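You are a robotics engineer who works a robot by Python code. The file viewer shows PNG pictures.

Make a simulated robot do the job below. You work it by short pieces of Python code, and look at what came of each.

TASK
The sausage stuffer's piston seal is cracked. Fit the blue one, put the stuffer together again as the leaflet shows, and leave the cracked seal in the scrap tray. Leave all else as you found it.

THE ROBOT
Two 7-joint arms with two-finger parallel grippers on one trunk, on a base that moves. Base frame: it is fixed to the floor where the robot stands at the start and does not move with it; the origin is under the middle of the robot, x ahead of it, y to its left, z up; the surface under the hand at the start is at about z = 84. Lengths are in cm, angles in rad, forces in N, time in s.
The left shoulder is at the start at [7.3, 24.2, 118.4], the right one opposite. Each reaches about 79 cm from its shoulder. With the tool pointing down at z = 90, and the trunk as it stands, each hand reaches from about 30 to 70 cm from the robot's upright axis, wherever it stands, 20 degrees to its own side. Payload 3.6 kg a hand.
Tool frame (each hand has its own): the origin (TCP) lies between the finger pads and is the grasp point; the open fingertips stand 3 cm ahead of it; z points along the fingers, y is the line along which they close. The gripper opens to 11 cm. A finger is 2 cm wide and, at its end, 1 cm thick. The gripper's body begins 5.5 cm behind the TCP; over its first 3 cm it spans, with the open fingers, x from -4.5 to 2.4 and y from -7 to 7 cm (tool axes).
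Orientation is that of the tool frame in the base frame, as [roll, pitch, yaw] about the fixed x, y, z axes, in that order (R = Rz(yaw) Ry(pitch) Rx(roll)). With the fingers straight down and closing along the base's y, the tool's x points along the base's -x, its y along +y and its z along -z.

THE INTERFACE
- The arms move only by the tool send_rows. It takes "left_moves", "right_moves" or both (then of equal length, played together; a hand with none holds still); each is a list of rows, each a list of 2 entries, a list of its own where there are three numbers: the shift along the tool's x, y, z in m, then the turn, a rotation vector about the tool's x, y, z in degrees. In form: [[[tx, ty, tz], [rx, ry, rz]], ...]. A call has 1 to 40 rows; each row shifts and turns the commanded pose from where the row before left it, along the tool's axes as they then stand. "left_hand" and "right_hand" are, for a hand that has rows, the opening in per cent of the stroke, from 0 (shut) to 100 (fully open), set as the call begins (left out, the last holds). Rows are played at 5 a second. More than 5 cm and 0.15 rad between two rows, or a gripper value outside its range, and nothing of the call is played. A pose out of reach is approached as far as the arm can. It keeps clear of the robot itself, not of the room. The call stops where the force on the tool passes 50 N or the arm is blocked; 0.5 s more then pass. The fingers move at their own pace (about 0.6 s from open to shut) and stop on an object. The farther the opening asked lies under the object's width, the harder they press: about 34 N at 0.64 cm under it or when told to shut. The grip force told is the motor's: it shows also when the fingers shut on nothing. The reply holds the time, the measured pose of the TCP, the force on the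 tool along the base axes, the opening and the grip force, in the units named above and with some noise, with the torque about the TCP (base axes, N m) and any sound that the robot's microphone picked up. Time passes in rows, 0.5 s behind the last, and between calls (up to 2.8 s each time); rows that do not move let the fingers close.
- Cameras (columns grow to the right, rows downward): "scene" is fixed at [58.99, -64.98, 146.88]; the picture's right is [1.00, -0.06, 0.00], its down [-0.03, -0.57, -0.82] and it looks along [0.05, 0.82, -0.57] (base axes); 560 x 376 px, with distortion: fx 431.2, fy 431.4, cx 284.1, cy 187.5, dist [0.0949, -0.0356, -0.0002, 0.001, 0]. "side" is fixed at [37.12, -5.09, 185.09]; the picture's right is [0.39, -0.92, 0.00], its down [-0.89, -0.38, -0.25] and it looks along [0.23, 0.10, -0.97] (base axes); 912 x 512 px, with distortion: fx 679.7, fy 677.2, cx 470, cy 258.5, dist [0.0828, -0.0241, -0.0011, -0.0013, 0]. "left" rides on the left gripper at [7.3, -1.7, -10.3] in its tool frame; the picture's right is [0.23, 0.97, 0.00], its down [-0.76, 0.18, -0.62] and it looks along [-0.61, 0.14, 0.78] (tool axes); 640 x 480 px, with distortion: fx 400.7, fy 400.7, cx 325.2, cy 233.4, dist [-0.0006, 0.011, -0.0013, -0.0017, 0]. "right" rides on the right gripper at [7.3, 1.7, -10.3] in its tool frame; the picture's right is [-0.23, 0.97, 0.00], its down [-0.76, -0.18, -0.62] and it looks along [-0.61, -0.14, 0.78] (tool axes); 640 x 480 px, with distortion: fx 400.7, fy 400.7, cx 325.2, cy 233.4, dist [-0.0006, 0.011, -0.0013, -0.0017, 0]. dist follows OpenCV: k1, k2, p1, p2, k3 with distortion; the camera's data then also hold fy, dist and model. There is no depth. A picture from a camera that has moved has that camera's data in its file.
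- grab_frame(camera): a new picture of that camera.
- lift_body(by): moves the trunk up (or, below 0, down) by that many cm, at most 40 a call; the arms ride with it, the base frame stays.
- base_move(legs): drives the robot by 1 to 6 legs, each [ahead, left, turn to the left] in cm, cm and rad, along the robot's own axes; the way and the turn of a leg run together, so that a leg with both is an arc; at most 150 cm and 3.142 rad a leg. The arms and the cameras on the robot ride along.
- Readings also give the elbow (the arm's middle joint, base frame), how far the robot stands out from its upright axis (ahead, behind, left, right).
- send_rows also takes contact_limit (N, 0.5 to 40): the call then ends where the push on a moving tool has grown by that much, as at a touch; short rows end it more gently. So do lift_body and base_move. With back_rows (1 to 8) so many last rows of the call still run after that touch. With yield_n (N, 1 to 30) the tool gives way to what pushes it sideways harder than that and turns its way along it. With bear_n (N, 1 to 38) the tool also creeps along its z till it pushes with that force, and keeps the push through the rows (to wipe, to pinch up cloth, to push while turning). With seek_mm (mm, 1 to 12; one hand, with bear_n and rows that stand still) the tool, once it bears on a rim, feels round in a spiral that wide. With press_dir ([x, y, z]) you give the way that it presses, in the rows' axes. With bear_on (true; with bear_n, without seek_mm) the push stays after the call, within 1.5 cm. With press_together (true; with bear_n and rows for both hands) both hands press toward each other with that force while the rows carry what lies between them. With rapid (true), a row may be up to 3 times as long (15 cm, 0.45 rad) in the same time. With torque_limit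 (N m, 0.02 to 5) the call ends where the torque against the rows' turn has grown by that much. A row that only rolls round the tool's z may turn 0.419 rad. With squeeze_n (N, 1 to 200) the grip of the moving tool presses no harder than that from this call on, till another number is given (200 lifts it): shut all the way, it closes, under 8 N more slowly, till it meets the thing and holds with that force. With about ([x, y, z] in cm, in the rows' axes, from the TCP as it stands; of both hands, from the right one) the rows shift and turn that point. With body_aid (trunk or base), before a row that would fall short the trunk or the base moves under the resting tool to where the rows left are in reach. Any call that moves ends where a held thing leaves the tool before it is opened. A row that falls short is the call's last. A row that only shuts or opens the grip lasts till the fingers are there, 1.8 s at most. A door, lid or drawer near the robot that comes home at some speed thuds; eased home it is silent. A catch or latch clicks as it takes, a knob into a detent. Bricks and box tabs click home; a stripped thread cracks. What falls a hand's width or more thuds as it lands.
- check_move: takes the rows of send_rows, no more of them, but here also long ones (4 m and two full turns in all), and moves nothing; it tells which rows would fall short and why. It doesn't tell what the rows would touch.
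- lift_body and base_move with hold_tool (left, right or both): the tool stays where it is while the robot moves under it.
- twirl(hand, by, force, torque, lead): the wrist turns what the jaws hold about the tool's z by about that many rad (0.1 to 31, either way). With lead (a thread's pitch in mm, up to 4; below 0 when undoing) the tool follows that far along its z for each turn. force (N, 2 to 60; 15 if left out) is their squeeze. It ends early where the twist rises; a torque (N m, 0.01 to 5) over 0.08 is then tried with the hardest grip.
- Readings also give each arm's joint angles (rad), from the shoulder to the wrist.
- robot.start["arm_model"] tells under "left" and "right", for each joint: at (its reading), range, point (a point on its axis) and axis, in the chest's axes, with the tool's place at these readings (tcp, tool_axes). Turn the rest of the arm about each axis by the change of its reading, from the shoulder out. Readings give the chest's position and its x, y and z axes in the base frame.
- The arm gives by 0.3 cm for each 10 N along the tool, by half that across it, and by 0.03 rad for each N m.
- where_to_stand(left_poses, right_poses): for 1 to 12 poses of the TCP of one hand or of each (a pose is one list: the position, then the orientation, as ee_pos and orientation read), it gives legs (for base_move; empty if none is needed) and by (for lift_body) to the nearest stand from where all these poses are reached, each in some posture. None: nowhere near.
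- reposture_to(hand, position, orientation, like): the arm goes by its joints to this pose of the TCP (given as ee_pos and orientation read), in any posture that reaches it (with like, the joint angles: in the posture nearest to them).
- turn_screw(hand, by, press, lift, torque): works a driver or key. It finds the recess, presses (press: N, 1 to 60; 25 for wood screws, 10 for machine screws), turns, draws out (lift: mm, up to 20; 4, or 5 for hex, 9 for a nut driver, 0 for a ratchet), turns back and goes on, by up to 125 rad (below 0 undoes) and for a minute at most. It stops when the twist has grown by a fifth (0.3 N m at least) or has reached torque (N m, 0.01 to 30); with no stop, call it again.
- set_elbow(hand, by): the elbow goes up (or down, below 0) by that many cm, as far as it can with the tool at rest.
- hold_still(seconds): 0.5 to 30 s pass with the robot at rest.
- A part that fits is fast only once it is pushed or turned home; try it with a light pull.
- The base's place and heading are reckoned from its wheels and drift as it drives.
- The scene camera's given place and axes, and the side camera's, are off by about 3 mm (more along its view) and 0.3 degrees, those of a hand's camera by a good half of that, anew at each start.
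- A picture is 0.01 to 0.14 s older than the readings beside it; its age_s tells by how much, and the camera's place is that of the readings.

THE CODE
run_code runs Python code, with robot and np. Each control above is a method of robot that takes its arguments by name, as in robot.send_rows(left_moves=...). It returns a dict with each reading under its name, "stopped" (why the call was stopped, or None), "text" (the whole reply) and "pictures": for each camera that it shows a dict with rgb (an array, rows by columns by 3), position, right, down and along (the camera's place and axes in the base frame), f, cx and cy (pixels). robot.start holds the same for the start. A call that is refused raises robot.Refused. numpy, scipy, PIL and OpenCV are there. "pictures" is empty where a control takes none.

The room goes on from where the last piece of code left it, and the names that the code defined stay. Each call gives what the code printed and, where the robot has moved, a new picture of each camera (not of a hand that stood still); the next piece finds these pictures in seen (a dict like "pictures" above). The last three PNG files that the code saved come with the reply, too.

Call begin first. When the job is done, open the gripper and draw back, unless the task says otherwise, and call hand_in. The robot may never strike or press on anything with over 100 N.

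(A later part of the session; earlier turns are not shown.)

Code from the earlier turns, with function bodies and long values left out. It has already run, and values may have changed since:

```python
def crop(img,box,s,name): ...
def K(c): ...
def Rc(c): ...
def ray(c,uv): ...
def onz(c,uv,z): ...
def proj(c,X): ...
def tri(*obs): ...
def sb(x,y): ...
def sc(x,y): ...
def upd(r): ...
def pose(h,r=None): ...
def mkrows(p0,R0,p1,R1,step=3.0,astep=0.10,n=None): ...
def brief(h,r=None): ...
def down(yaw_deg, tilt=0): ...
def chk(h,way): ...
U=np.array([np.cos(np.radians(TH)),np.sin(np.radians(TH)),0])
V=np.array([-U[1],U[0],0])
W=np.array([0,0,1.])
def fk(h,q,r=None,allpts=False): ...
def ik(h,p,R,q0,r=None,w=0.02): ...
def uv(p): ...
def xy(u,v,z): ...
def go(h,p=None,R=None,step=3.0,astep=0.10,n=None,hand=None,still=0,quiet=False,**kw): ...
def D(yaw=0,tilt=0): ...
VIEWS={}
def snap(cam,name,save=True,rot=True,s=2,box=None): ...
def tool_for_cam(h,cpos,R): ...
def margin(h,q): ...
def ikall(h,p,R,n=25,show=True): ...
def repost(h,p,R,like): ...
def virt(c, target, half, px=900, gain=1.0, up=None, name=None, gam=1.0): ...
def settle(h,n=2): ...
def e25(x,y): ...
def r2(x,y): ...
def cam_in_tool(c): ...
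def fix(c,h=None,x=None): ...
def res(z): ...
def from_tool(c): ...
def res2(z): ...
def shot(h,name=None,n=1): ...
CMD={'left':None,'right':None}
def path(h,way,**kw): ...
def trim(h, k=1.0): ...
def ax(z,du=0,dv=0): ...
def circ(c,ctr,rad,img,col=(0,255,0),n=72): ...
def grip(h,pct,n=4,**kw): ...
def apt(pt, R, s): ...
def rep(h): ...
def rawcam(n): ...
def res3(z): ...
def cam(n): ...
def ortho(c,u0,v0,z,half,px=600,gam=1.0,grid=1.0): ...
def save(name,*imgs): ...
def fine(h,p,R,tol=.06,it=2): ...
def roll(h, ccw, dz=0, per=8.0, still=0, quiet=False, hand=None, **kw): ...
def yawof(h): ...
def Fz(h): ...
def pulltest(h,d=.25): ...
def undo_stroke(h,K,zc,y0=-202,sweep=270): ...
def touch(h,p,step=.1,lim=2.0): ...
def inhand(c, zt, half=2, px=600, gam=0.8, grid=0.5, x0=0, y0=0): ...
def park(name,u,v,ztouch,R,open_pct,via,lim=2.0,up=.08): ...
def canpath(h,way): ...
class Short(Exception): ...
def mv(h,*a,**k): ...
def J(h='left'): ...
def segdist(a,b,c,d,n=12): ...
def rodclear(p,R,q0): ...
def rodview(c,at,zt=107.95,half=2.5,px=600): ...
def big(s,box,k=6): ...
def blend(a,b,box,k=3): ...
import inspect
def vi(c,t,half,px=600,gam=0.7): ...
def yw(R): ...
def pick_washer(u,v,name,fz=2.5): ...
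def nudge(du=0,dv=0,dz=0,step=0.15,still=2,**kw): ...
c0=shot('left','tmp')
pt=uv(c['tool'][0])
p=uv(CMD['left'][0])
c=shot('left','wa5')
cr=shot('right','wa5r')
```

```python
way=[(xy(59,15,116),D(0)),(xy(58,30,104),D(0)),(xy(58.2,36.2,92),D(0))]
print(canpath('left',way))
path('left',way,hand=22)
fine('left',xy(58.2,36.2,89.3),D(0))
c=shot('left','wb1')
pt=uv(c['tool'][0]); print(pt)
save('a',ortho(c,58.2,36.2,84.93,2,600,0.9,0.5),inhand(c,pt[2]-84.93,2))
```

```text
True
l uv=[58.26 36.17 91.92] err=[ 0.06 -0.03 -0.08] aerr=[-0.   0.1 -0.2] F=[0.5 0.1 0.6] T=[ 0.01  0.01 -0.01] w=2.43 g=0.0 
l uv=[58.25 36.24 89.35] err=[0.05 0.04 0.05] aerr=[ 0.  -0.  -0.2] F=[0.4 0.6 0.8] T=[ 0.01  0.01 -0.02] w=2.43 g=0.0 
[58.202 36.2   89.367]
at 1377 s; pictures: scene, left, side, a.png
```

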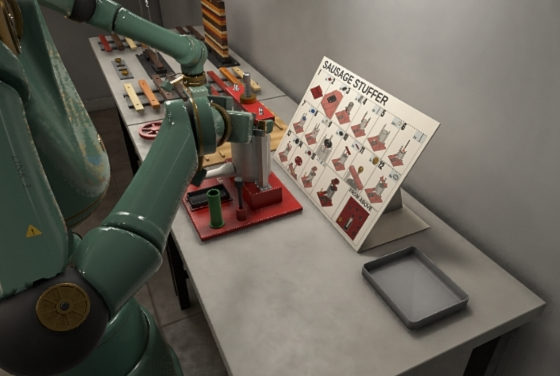

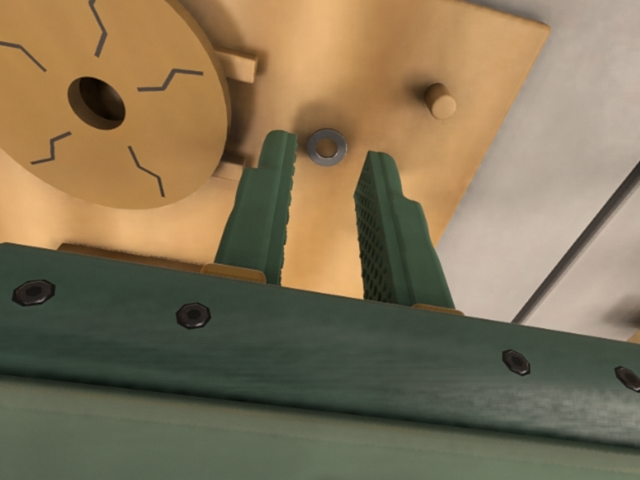

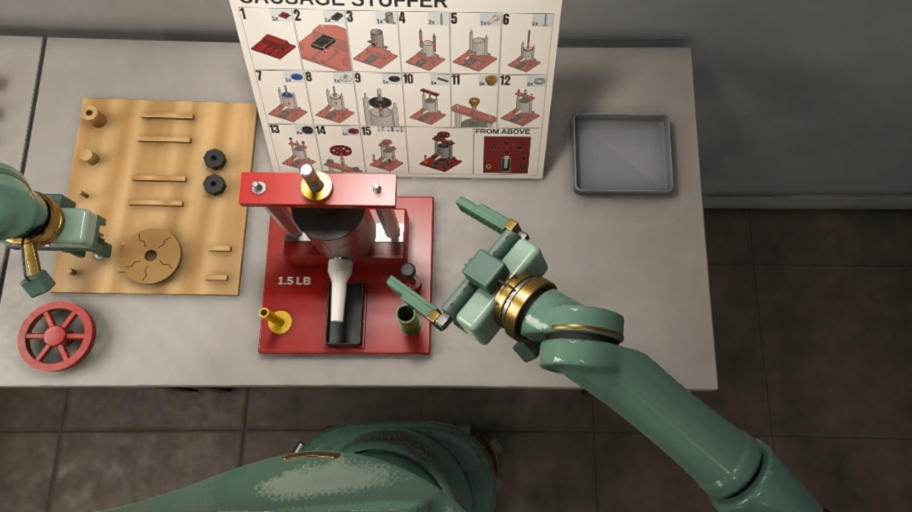

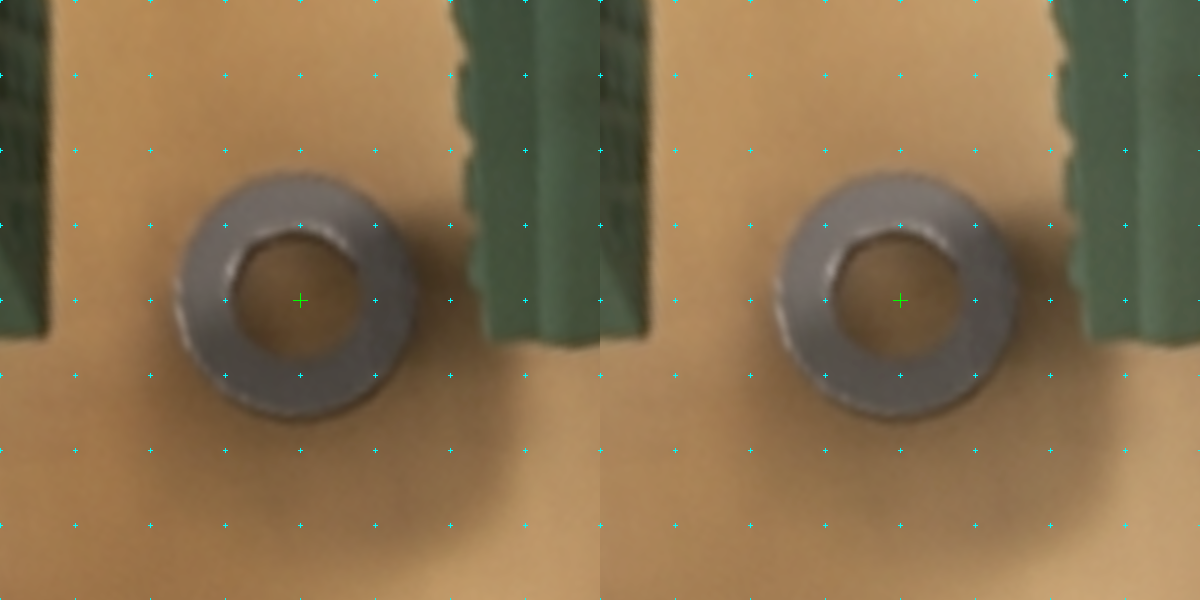

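```python
nudge(0.03,0.0,-1.2,step=0.2,hand=20)
p=uv(CMD['left'][0])
touch('left',xy(p[0],p[1],87.5),step=0.08,lim=2.0)
for k in range(4):
    nudge(0,0,-0.05,still=3)
    if Fz('left')>2.4: break
c0=shot('left','wb2')
print(uv(c0['tool'][0]))
if uv(c0['tool'][0])[2]<87.88:
    grip('left',0,8,squeeze_n=7)
    nudge(0,0,0.6,step=0.1)
    c1=shot('left','tmp')
    nudge(0,0,2.2,step=0.3,still=3)
    c=shot('left','wbh')
    save('a',inhand(c0,2.87,2),inhand(c1,2.87,2),inhand(c,2.87,2))
```

```text
l uv=[58.15 36.39 88.15] err=[-0.08  0.19  0.05] aerr=[-0.1 -0.1 -0.1] F=[ 0.1 -0.1  0.4] T=[0.   0.01 0.02] w=2.25 g=0.0 
l uv=[58.22 36.36 87.82] err=[-0.01  0.16  0.  ] aerr=[-0.1 -0.1 -0.1] F=[ 0.1 -0.   0.1] T=[ 0.05  0.02 -0.02] w=2.27 g=0.5 TOUCH 
l uv=[58.22 36.36 87.82] err=[-0.01  0.16  0.05] aerr=[-0.1 -0.1 -0.1] F=[0.1 0.6 1.7] T=[ 0.04  0.01 -0.02] w=2.27 g=0.1 
l uv=[58.22 36.36 87.82] err=[-0.01  0.16  0.1 ] aerr=[-0.  -0.1 -0. ] F=[ 0.4 -0.1  3. ] T=[ 0.06  0.07 -0.01] w=2.27 g=0.1 
[58.193 36.308 87.783]
l uv=[58.22 36.35 87.82] err=[-0.01  0.15  0.1 ] aerr=[-0.1 -0.3 -0.1] F=[ 2.  -0.1  2.8] T=[ 0.06  0.01 -0.04] w=1.44 g=6.2 
l uv=[58.25 36.31 88.24] err=[ 0.02  0.11 -0.08] aerr=[-0.1 -0.2 -0. ] F=[-0.  -0.1 -0.1] T=[-0.01  0.05  0.  ] w=1.44 g=5.9 
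l uv=[58.22 36.31 90.52] err=[-0.01  0.11  0.  ] aerr=[-0.1 -0.2 -0. ] F=[-0.8 -0.3  0.1] T=[-0.03  0.01  0.  ] w=1.44 g=6.0
at 1390 s; pictures: scene, left, side, a.png
```

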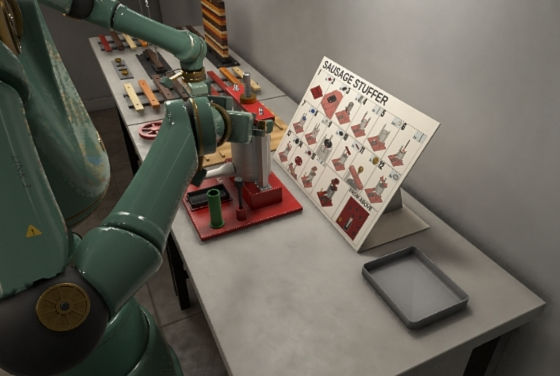

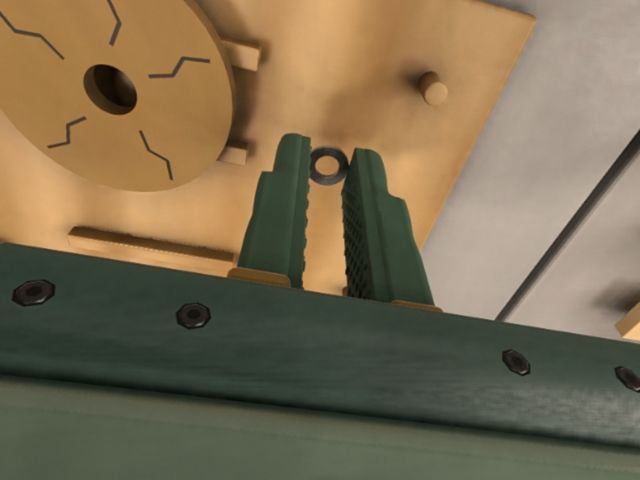

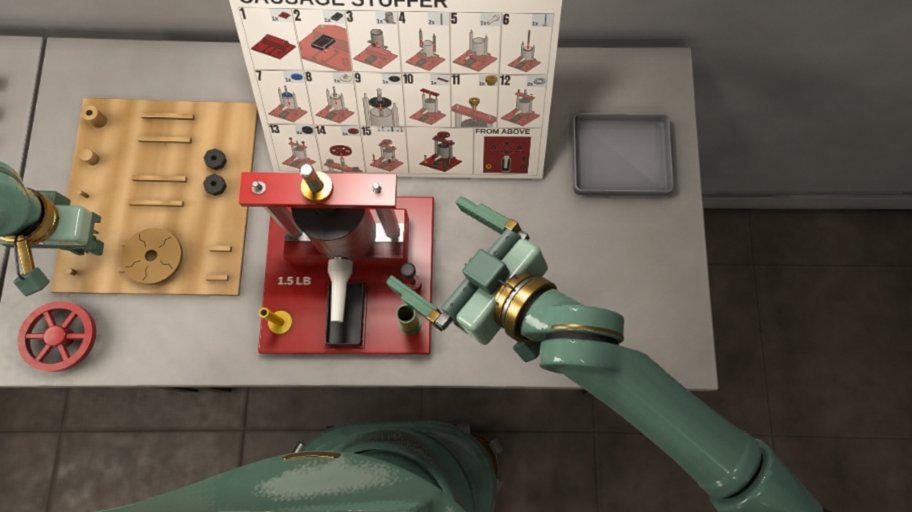

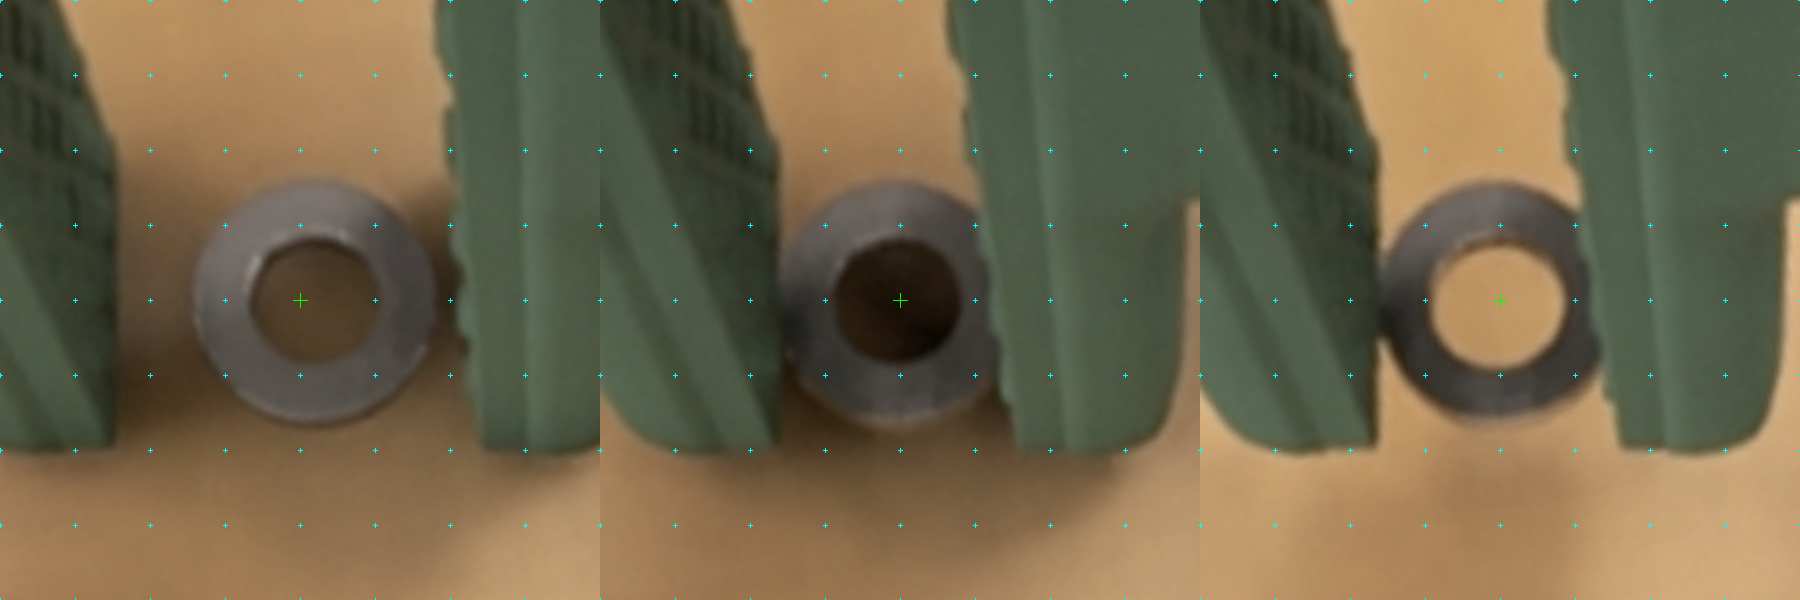

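```python
way=[(xy(58,30,101),D(0)),(xy(59.5,14,120),D(0)),(xy(60.66,-7.61,120),D(0))]
print(canpath('left',way))
path('left',way,step=1.5)
fine('left',xy(60.66,-7.61,114.8),D(0))
print(J('left'))
c=shot('left','wb3'); cr=shot('right','wb3r')
pt=uv(c['tool'][0]); print(pt)
save('a',inhand(c,2.87,1.2,grid=0.2),inhand(c,pt[2]-109.8,1.2,grid=0.2),vi(cr,xy(60.7,-7.61,110.5),2))
```

```text
True
l uv=[ 60.85  -7.49 120.08] err=[0.19 0.12 0.08] aerr=[-0.  -0.1 -0. ] F=[ 0.4 -0.2  0.6] T=[-0.01 -0.03  0.02] w=1.44 g=6.6 
l uv=[ 60.74  -7.58 114.83] err=[0.08 0.03 0.03] aerr=[-0.1 -0.2 -0. ] F=[-0.3 -0.5  0. ] T=[-0.02 -0.01  0.02] w=1.44 g=6.0 
[ 1.57 -0.02 -1.52  1.29  2.15 -1.96  1.92] elbow [ 50.  19. 133.] chest z 134.18
None
[ 60.693  -7.617 114.817]
at 1403 s; pictures: scene, left, side, a.png
```

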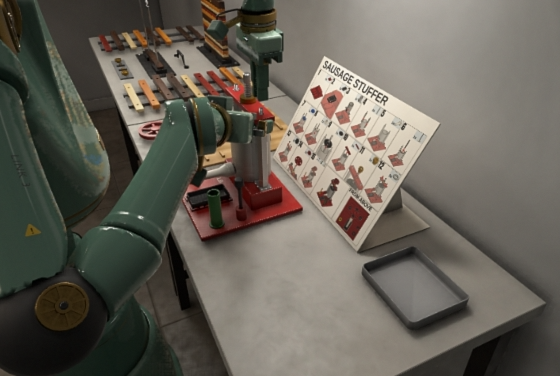

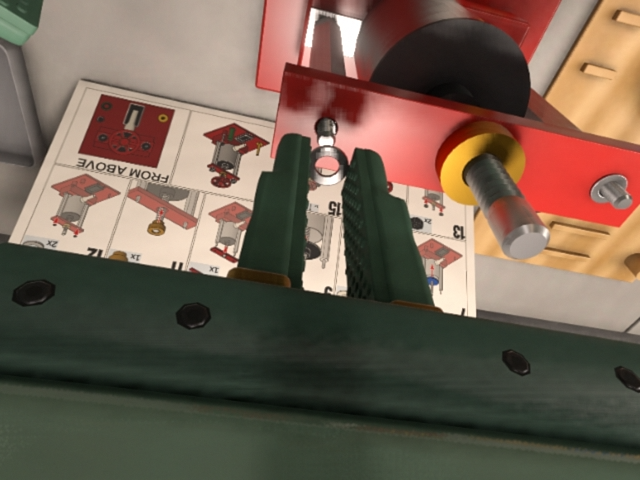

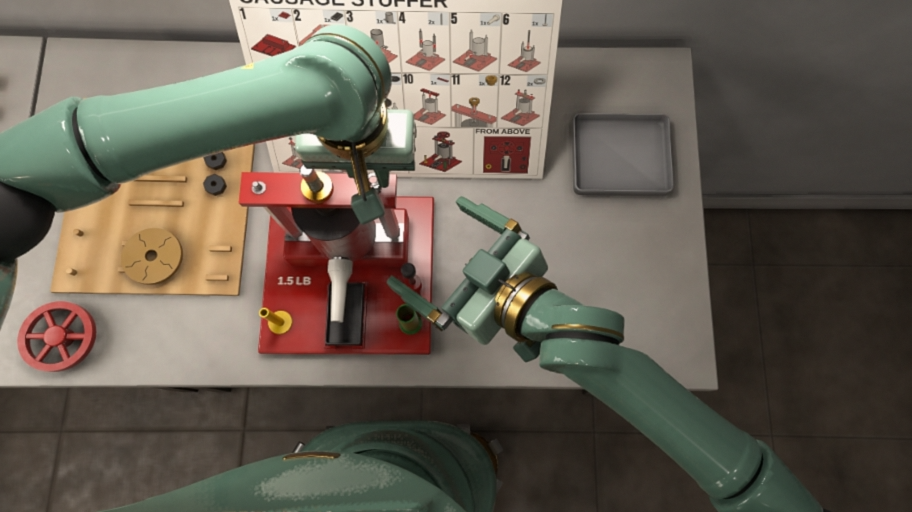

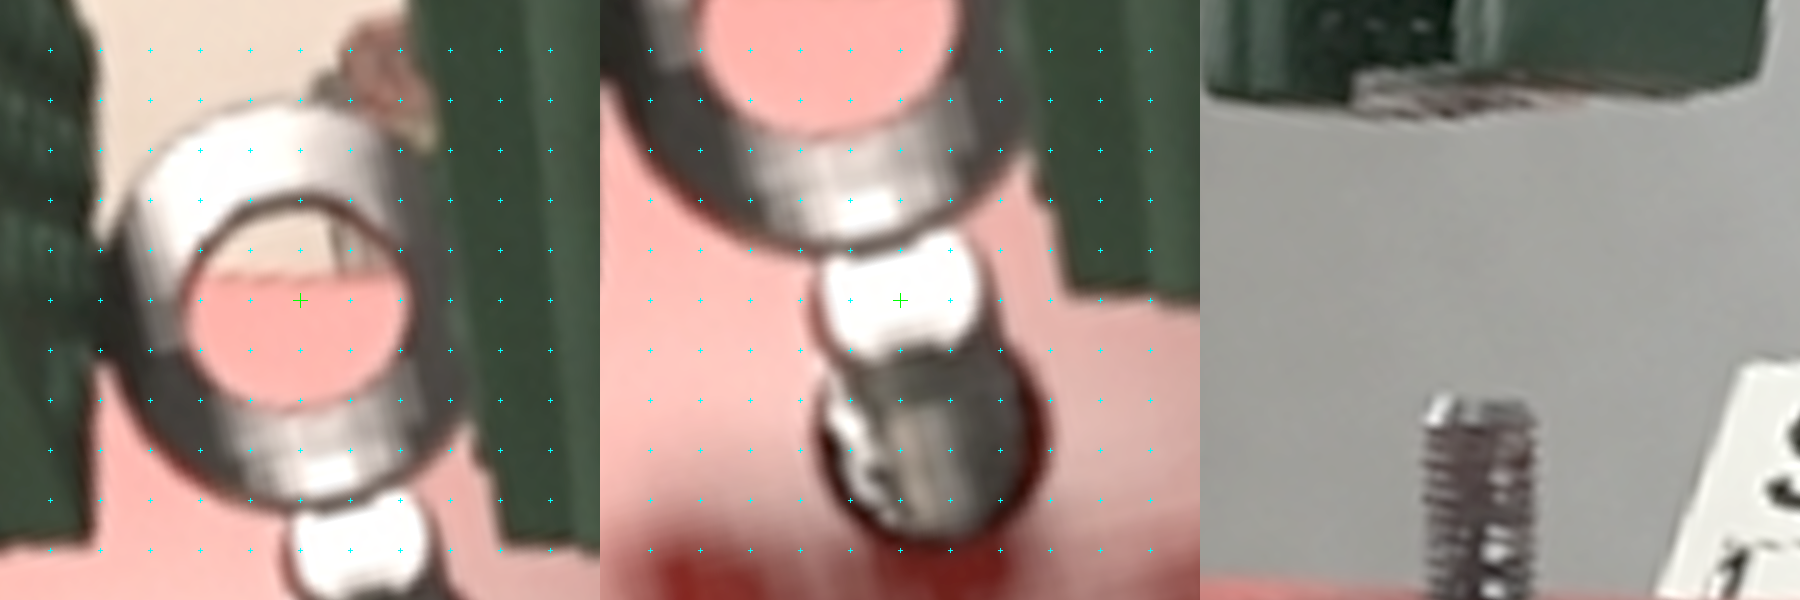

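```python
nudge(0.03,0.0,-1.7,step=0.2)
c=shot('left','wb4'); cr=shot('right','wb4r')
pt=uv(c['tool'][0]); print(pt)
save('a',inhand(c,2.87,1.2,grid=0.2),inhand(c,pt[2]-109.8,1.2,grid=0.2),vi(cr,xy(60.7,-7.61,110),2))
```

```text
l uv=[ 60.63  -7.53 112.97] err=[-0.06  0.08 -0.13] aerr=[-0.1 -0.2 -0. ] F=[ 0.2 -0.1  0.5] T=[ 0.    0.   -0.03] w=1.44 g=6.0 
[ 60.611  -7.525 112.961]
at 1407 s; pictures: scene, left, side, a.png
```

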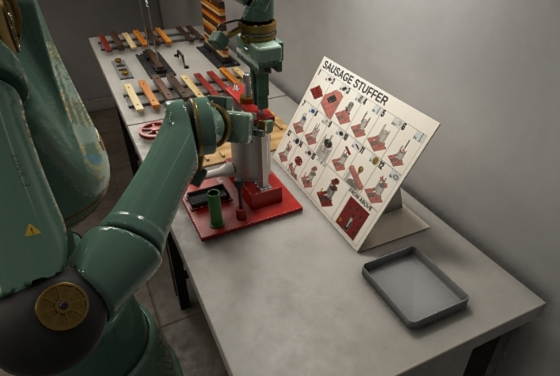

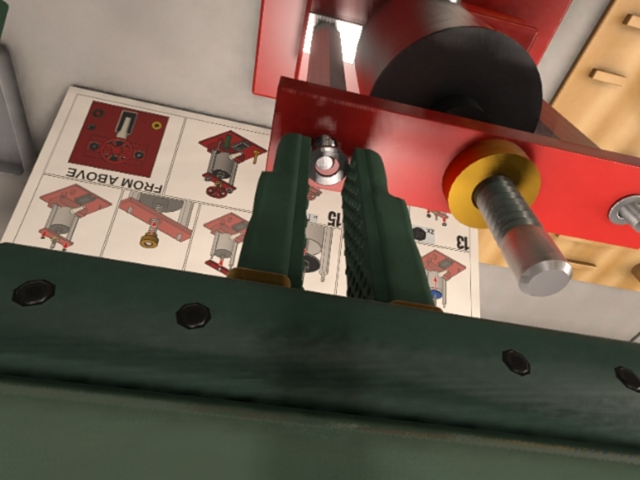

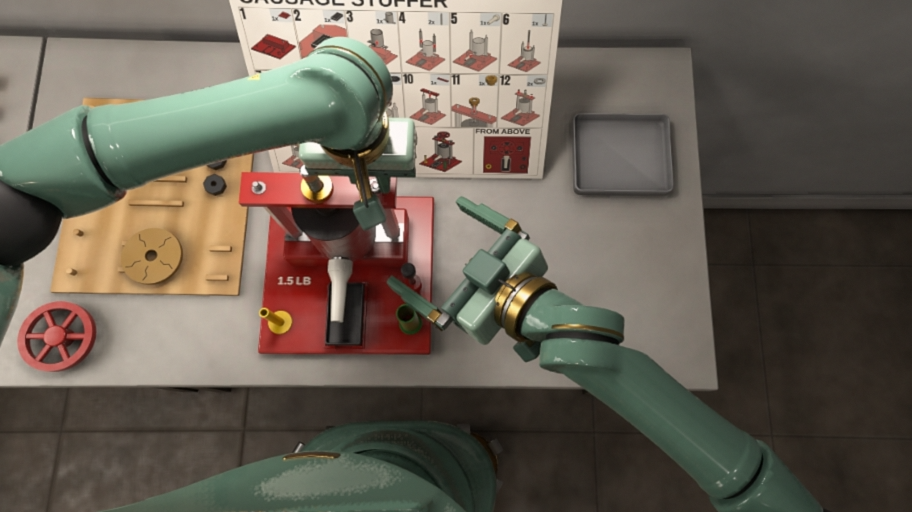

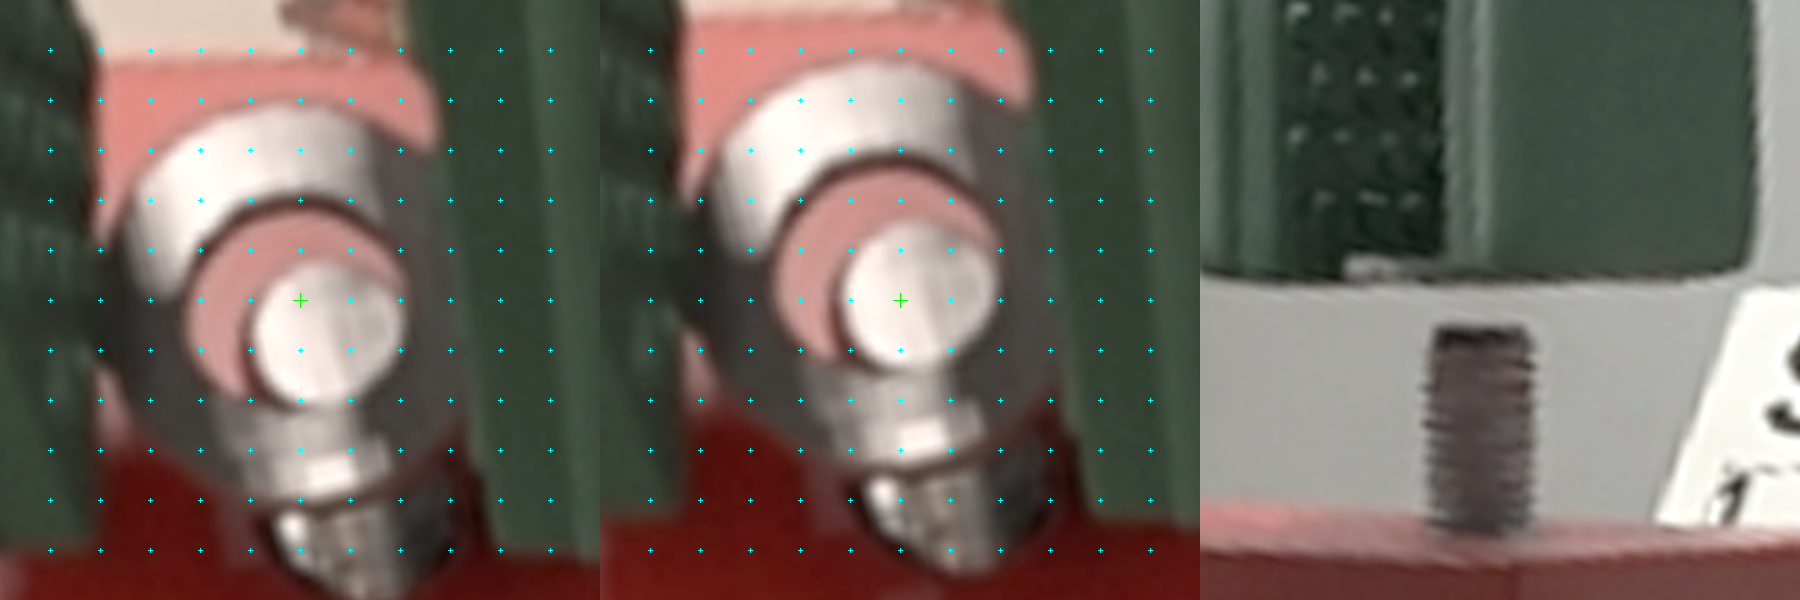

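```python
nudge(0.04,-0.09,0.0,step=0.1)
c0=shot('left','tmp')
pt=uv(c0['tool'][0]); print(pt)
save('a',inhand(c0,2.87,1.2,grid=0.2),inhand(c0,pt[2]-109.8,1.2,grid=0.2))
```

```text
l uv=[ 60.64  -7.5  112.94] err=[-0.09  0.2  -0.16] aerr=[-0.1 -0.2 -0. ] F=[-0.6 -0.1 -0.6] T=[-0.01  0.   -0.02] w=1.44 g=6.7 
[ 60.611  -7.556 113.04 ]
at 1408 s; pictures: scene, side, a.png
```

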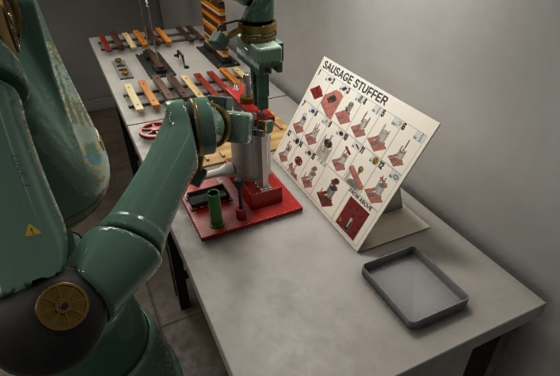

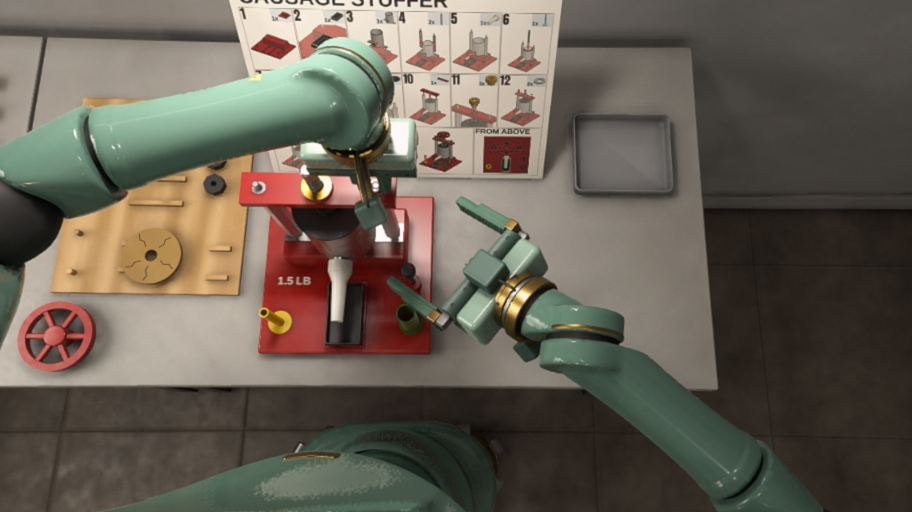

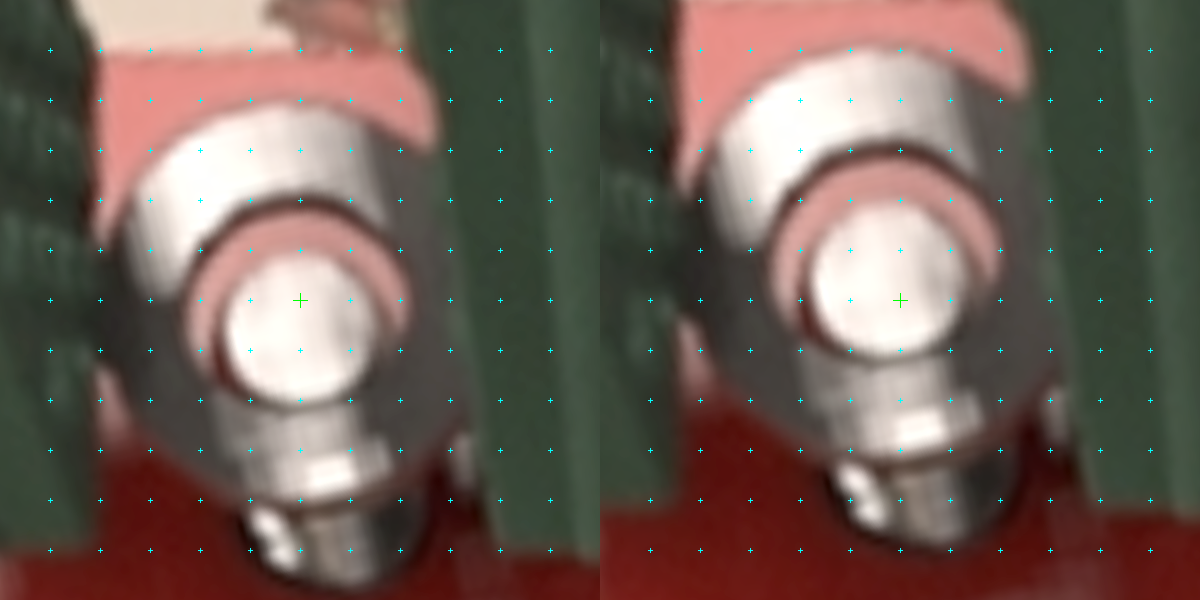

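```python
nudge(0.05,0.02,-0.2,step=0.1)
c0=shot('left','tmp')
nudge(0,0,-0.5,step=0.08,contact_limit=2)
c=shot('left','wb5'); cr=shot('right','wb5r')
pt=uv(c['tool'][0]); print(pt)
save('a',inhand(c0,2.87,1.2,grid=0.2),inhand(c,2.87,1.2,grid=0.2),vi(cr,xy(60.7,-7.61,109.5),2))
```

```text
l uv=[ 60.83  -7.59 112.69] err=[ 0.05  0.09 -0.21] aerr=[-0.1 -0.2 -0. ] F=[ 0.1 -0.   1.6] T=[-0.02 -0.01  0.  ] w=1.44 g=6.2 
l uv=[ 60.73  -7.55 112.41] err=[-0.05  0.13  0.01] aerr=[0.1 0.3 0.1] F=[ 0.3 -0.2  0.3] T=[-0.01  0.   -0.01] w=1.44 g=6.1 
[ 60.73   -7.558 112.368]
at 1412 s; pictures: scene, left, side, a.png
```

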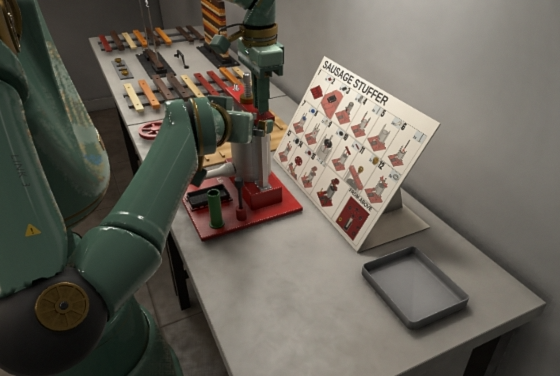

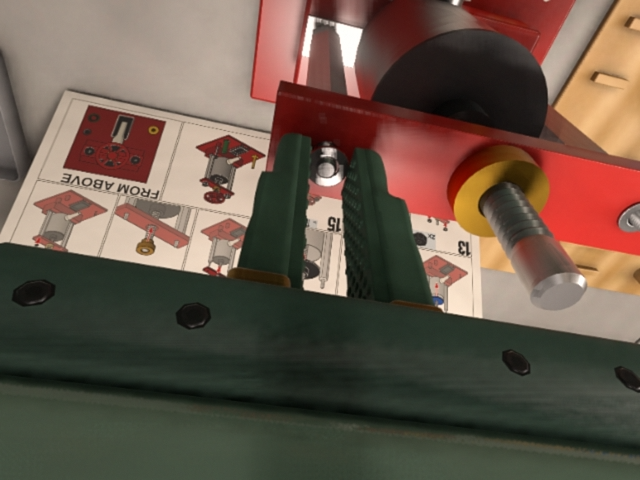

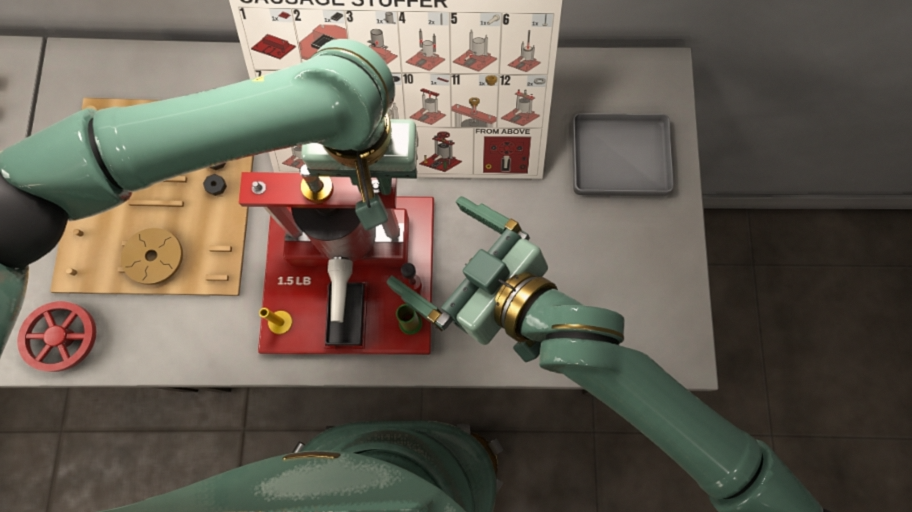

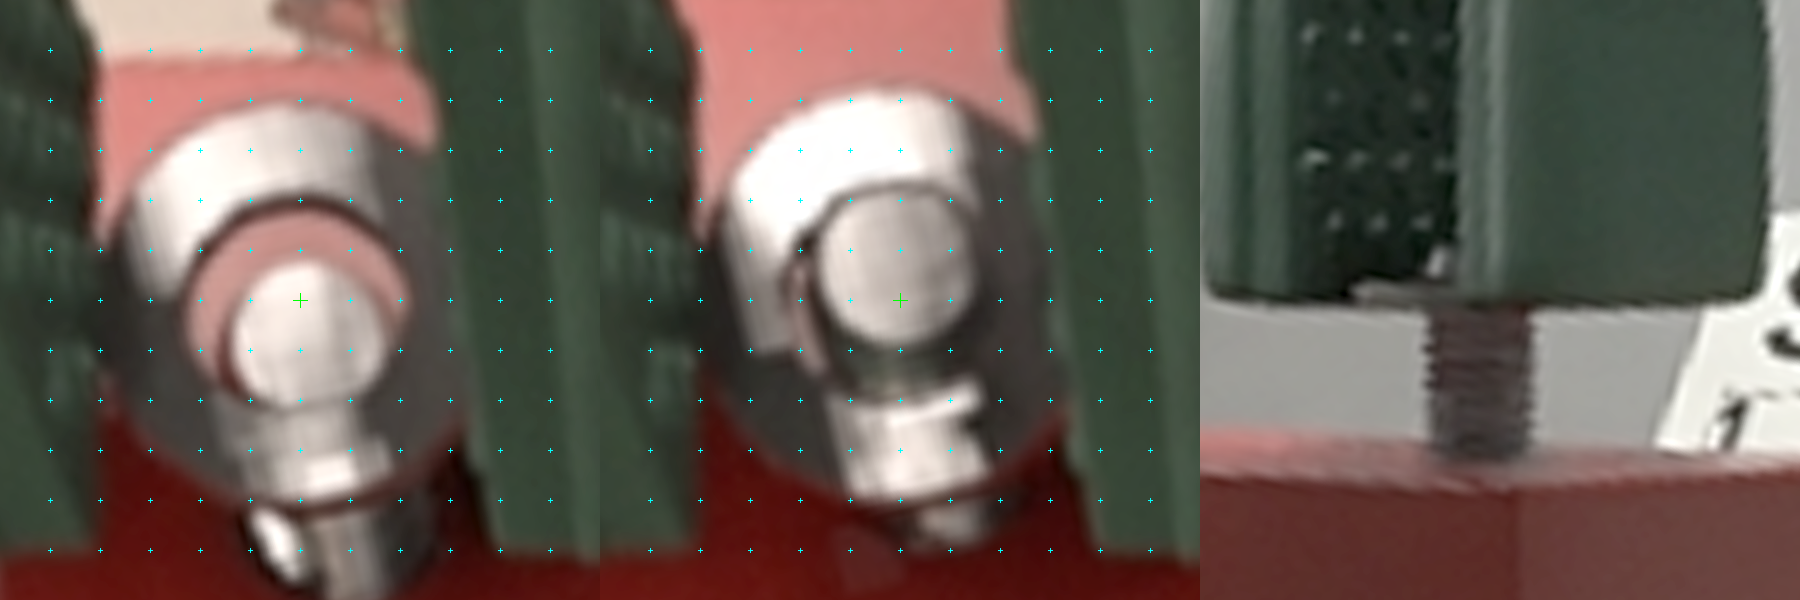

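```python
nudge(-0.03,-0.03,-0.75,step=0.1,contact_limit=2.5)
p=uv(CMD['left'][0])
touch('left',xy(p[0],p[1],111.2),step=0.06,lim=2.0)
nudge(0,0,0.06,still=1)
grip('left',22,5)
nudge(0,0,3.5,step=0.5)
c=shot('left','wb6'); cr=shot('right','wb6r')
save('a',ortho(c,60.7,-7.61,108.55,2,600,0.8,0.5),vi(cr,xy(60.7,-7.61,109),2))
```

```text
l uv=[ 60.79  -7.59 111.84] err=[ 0.03  0.11 -0.01] aerr=[0.1 0.3 0.1] F=[-0.7 -0.4 -0.7] T=[ 0.    0.03 -0.03] w=1.44 g=6.4 TOUCH 
l uv=[ 60.72  -7.6  111.44] err=[-0.04  0.11  0.  ] aerr=[-0.   0.3  0.1] F=[ 0.2 -1.3  0.9] T=[-0.05 -0.03  0.  ] w=1.44 g=6.0 TOUCH 
l uv=[ 60.69  -7.57 111.5 ] err=[-0.07  0.13  0.  ] aerr=[ 0.1  0.3 -0. ] F=[ 0.1 -0.6  0.2] T=[-0.    0.02 -0.01] w=1.44 g=6.3 
l uv=[ 60.69  -7.54 111.52] err=[-0.07  0.16  0.02] aerr=[0.1 0.3 0.1] F=[ 0.4  0.3 -0.3] T=[-0.02 -0.04 -0.02] w=2.42 g=0.0 
l uv=[ 60.74  -7.4  114.89] err=[-0.02  0.3  -0.11] aerr=[ 0.1  0.3 -0. ] F=[ 0.8 -0.4 -0.1] T=[-0.01 -0.03  0.06] w=2.42 g=0.1
at 1422 s; pictures: scene, left, side, a.png
```

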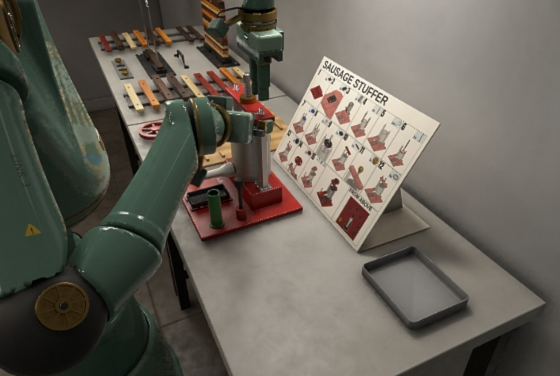

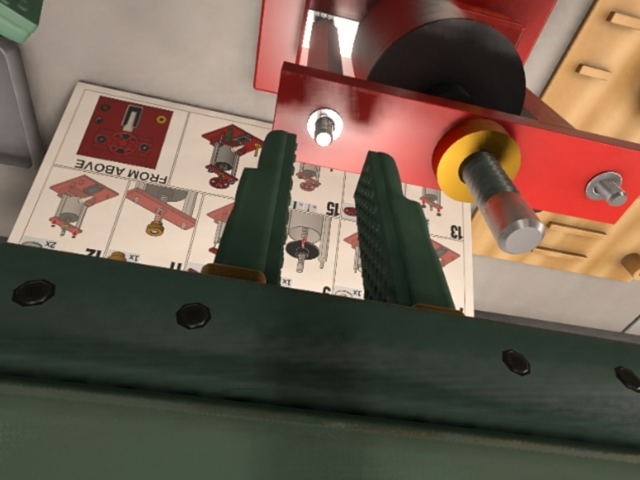

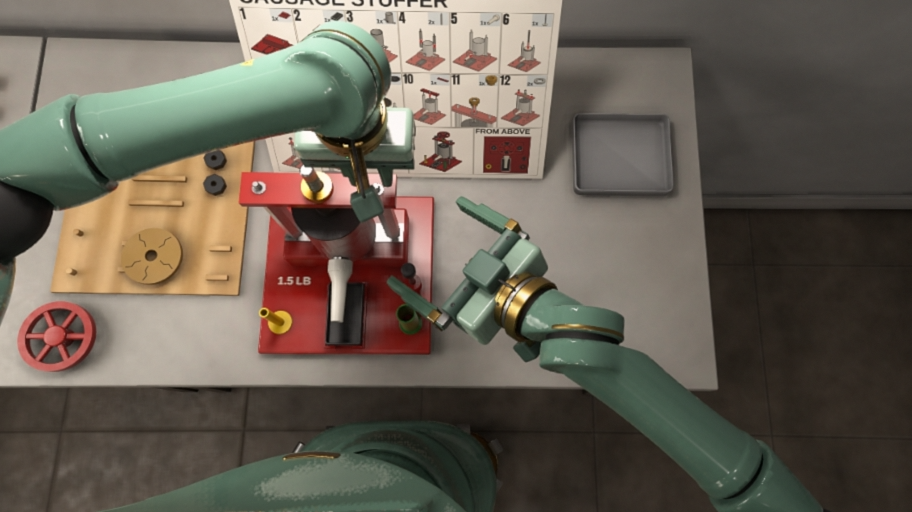

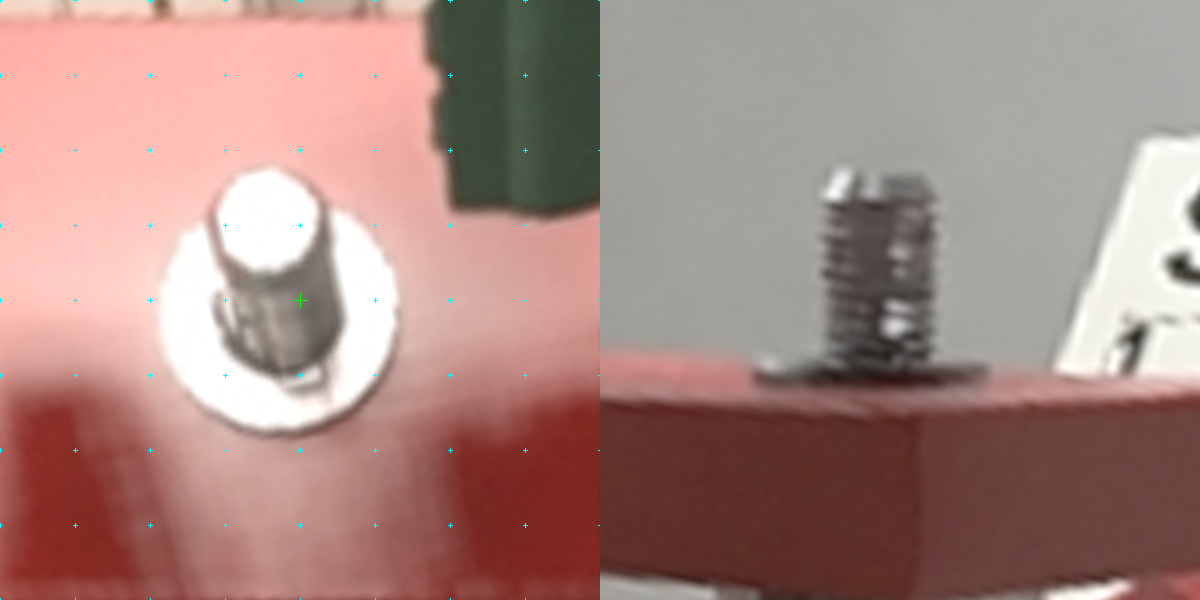

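```python
mv('left',xy(60.7,-7.6,120.5),D(0),step=1.0)
RK=D(-22)
way=[(xy(61,14,120.5),D(-10)),(xy(66,20,105),RK),(xy(69.02,20.3,92),RK)]
print(canpath('left',way), canpath('left',way+[(xy(69.02,20.3,88.0),RK)]), canpath('left',way+[(xy(73.2,20.7,88.0),RK)]))
path('left',way,hand=38)
fine('left',xy(69.02,20.3,91),RK)
print(J('left'))
c=shot('left','kn1')
save('a',ortho(c,71,20.5,86.55,4.5,900,0.6,0.5))
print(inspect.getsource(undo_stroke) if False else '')
```

```text
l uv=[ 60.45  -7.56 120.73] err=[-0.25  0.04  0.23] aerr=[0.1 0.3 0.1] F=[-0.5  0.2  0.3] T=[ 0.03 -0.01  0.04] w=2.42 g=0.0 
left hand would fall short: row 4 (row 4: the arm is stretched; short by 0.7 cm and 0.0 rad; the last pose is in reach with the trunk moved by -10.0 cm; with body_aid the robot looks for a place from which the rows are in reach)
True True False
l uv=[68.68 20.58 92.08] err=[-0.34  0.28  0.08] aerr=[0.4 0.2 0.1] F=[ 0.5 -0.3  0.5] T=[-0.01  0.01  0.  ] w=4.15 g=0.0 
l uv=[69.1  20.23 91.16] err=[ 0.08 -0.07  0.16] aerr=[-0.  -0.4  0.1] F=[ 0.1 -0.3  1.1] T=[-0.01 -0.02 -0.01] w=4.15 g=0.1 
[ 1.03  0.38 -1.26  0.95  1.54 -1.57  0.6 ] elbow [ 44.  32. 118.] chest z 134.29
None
at 1432 s; pictures: scene, left, side, a.png
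```

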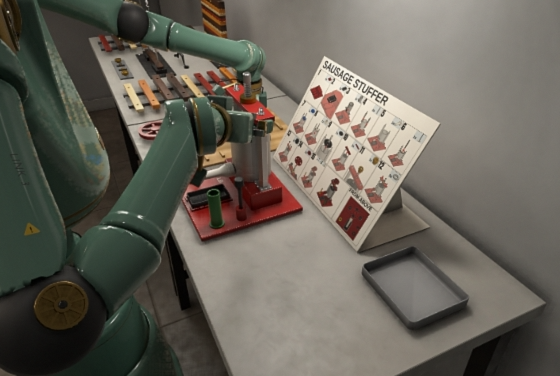

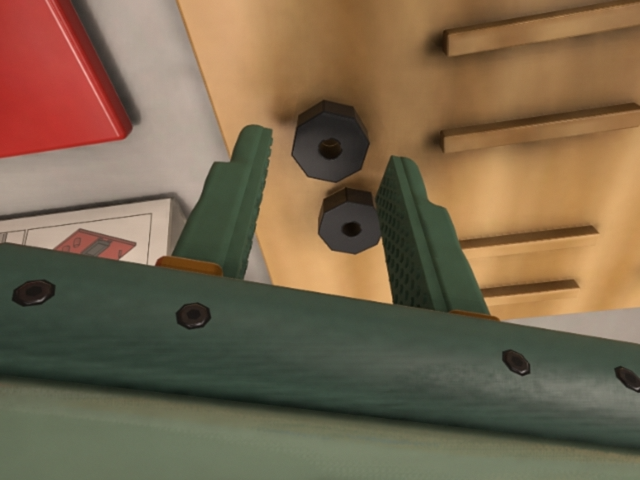

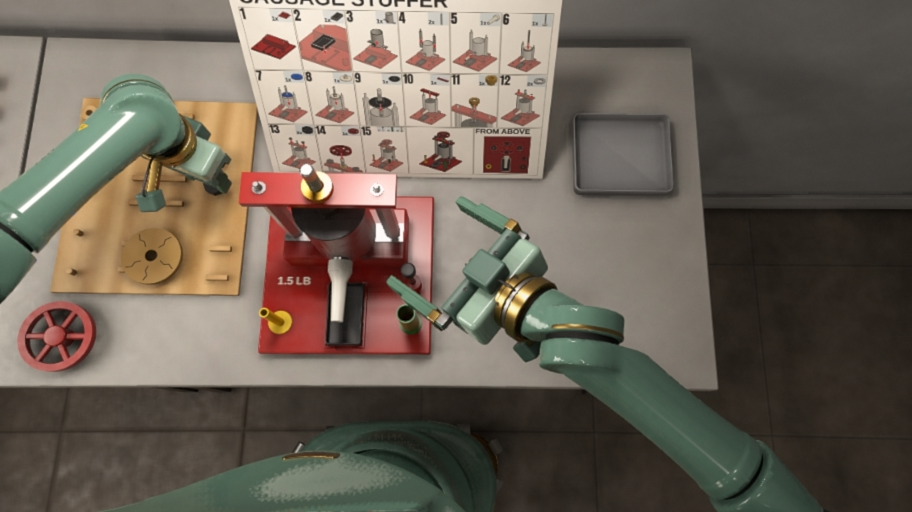

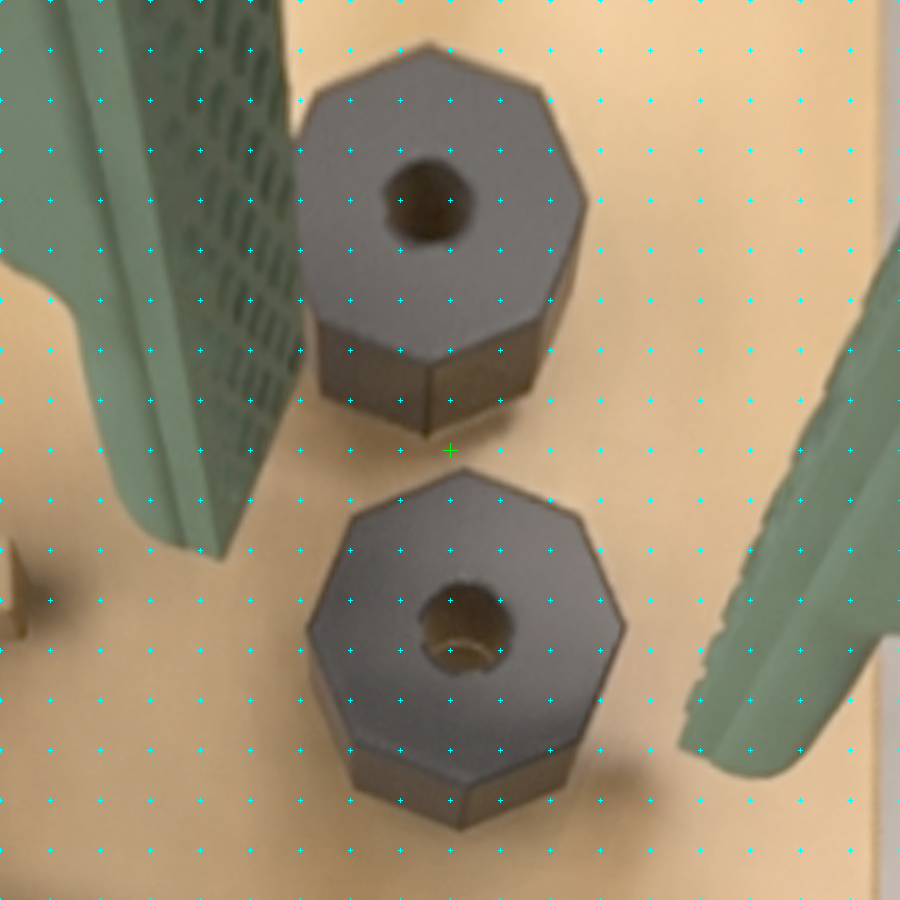

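```python
P=xy(69.22,20.34,88.15)
fine('left',P+W*1.8,RK)
mv('left',P,RK,step=0.3,contact_limit=3)
fine('left',P,RK)
grip('left',0,7,squeeze_n=30)
mv('left',P+W*4,RK,step=0.6)
c=shot('left','kLh2')
save('a',inhand(c,1.6,2.2),inhand(VIEWS['kLg'],1.5,2.2),inhand(VIEWS['kRg'],1.5,2.2))
print(uv(VIEWS['kLg']['tool'][0]),uv(VIEWS['kRg']['tool'][0]))
```

```text
l uv=[69.26 20.47 90.05] err=[0.04 0.13 0.1 ] aerr=[-0.4 -0.   0.1] F=[-0.6  0.5  0.7] T=[-0.02 -0.02  0.02] w=4.15 g=0.0 
l uv=[69.24 20.38 88.28] err=[0.02 0.04 0.13] aerr=[-0.4  0.  -0. ] F=[0.6 0.1 0.9] T=[ 0.03 -0.01  0.01] w=4.15 g=0.1 
l uv=[69.2  20.26 88.18] err=[-0.02 -0.08  0.03] aerr=[ 0.  -0.3  0.1] F=[ 0.1 -0.1  0.3] T=[0.02 0.   0.02] w=4.15 g=0.0 
l uv=[69.21 20.24 88.17] err=[-0.01 -0.1   0.02] aerr=[ 0.  -0.3 -0.1] F=[-0.2 -0.6  0. ] T=[-0.    0.02 -0.01] w=2.88 g=31.1 
l uv=[69.28 20.42 92.27] err=[0.06 0.08 0.12] aerr=[-0.1 -0.3 -0.1] F=[ 0.4  0.  -0.3] T=[-0.02 -0.   -0.01] w=2.88 g=31.1 
[ 60.634   6.397 111.812] [ 60.631  -7.605 112.042]
at 1444 s; pictures: scene, left, side, a.png
```

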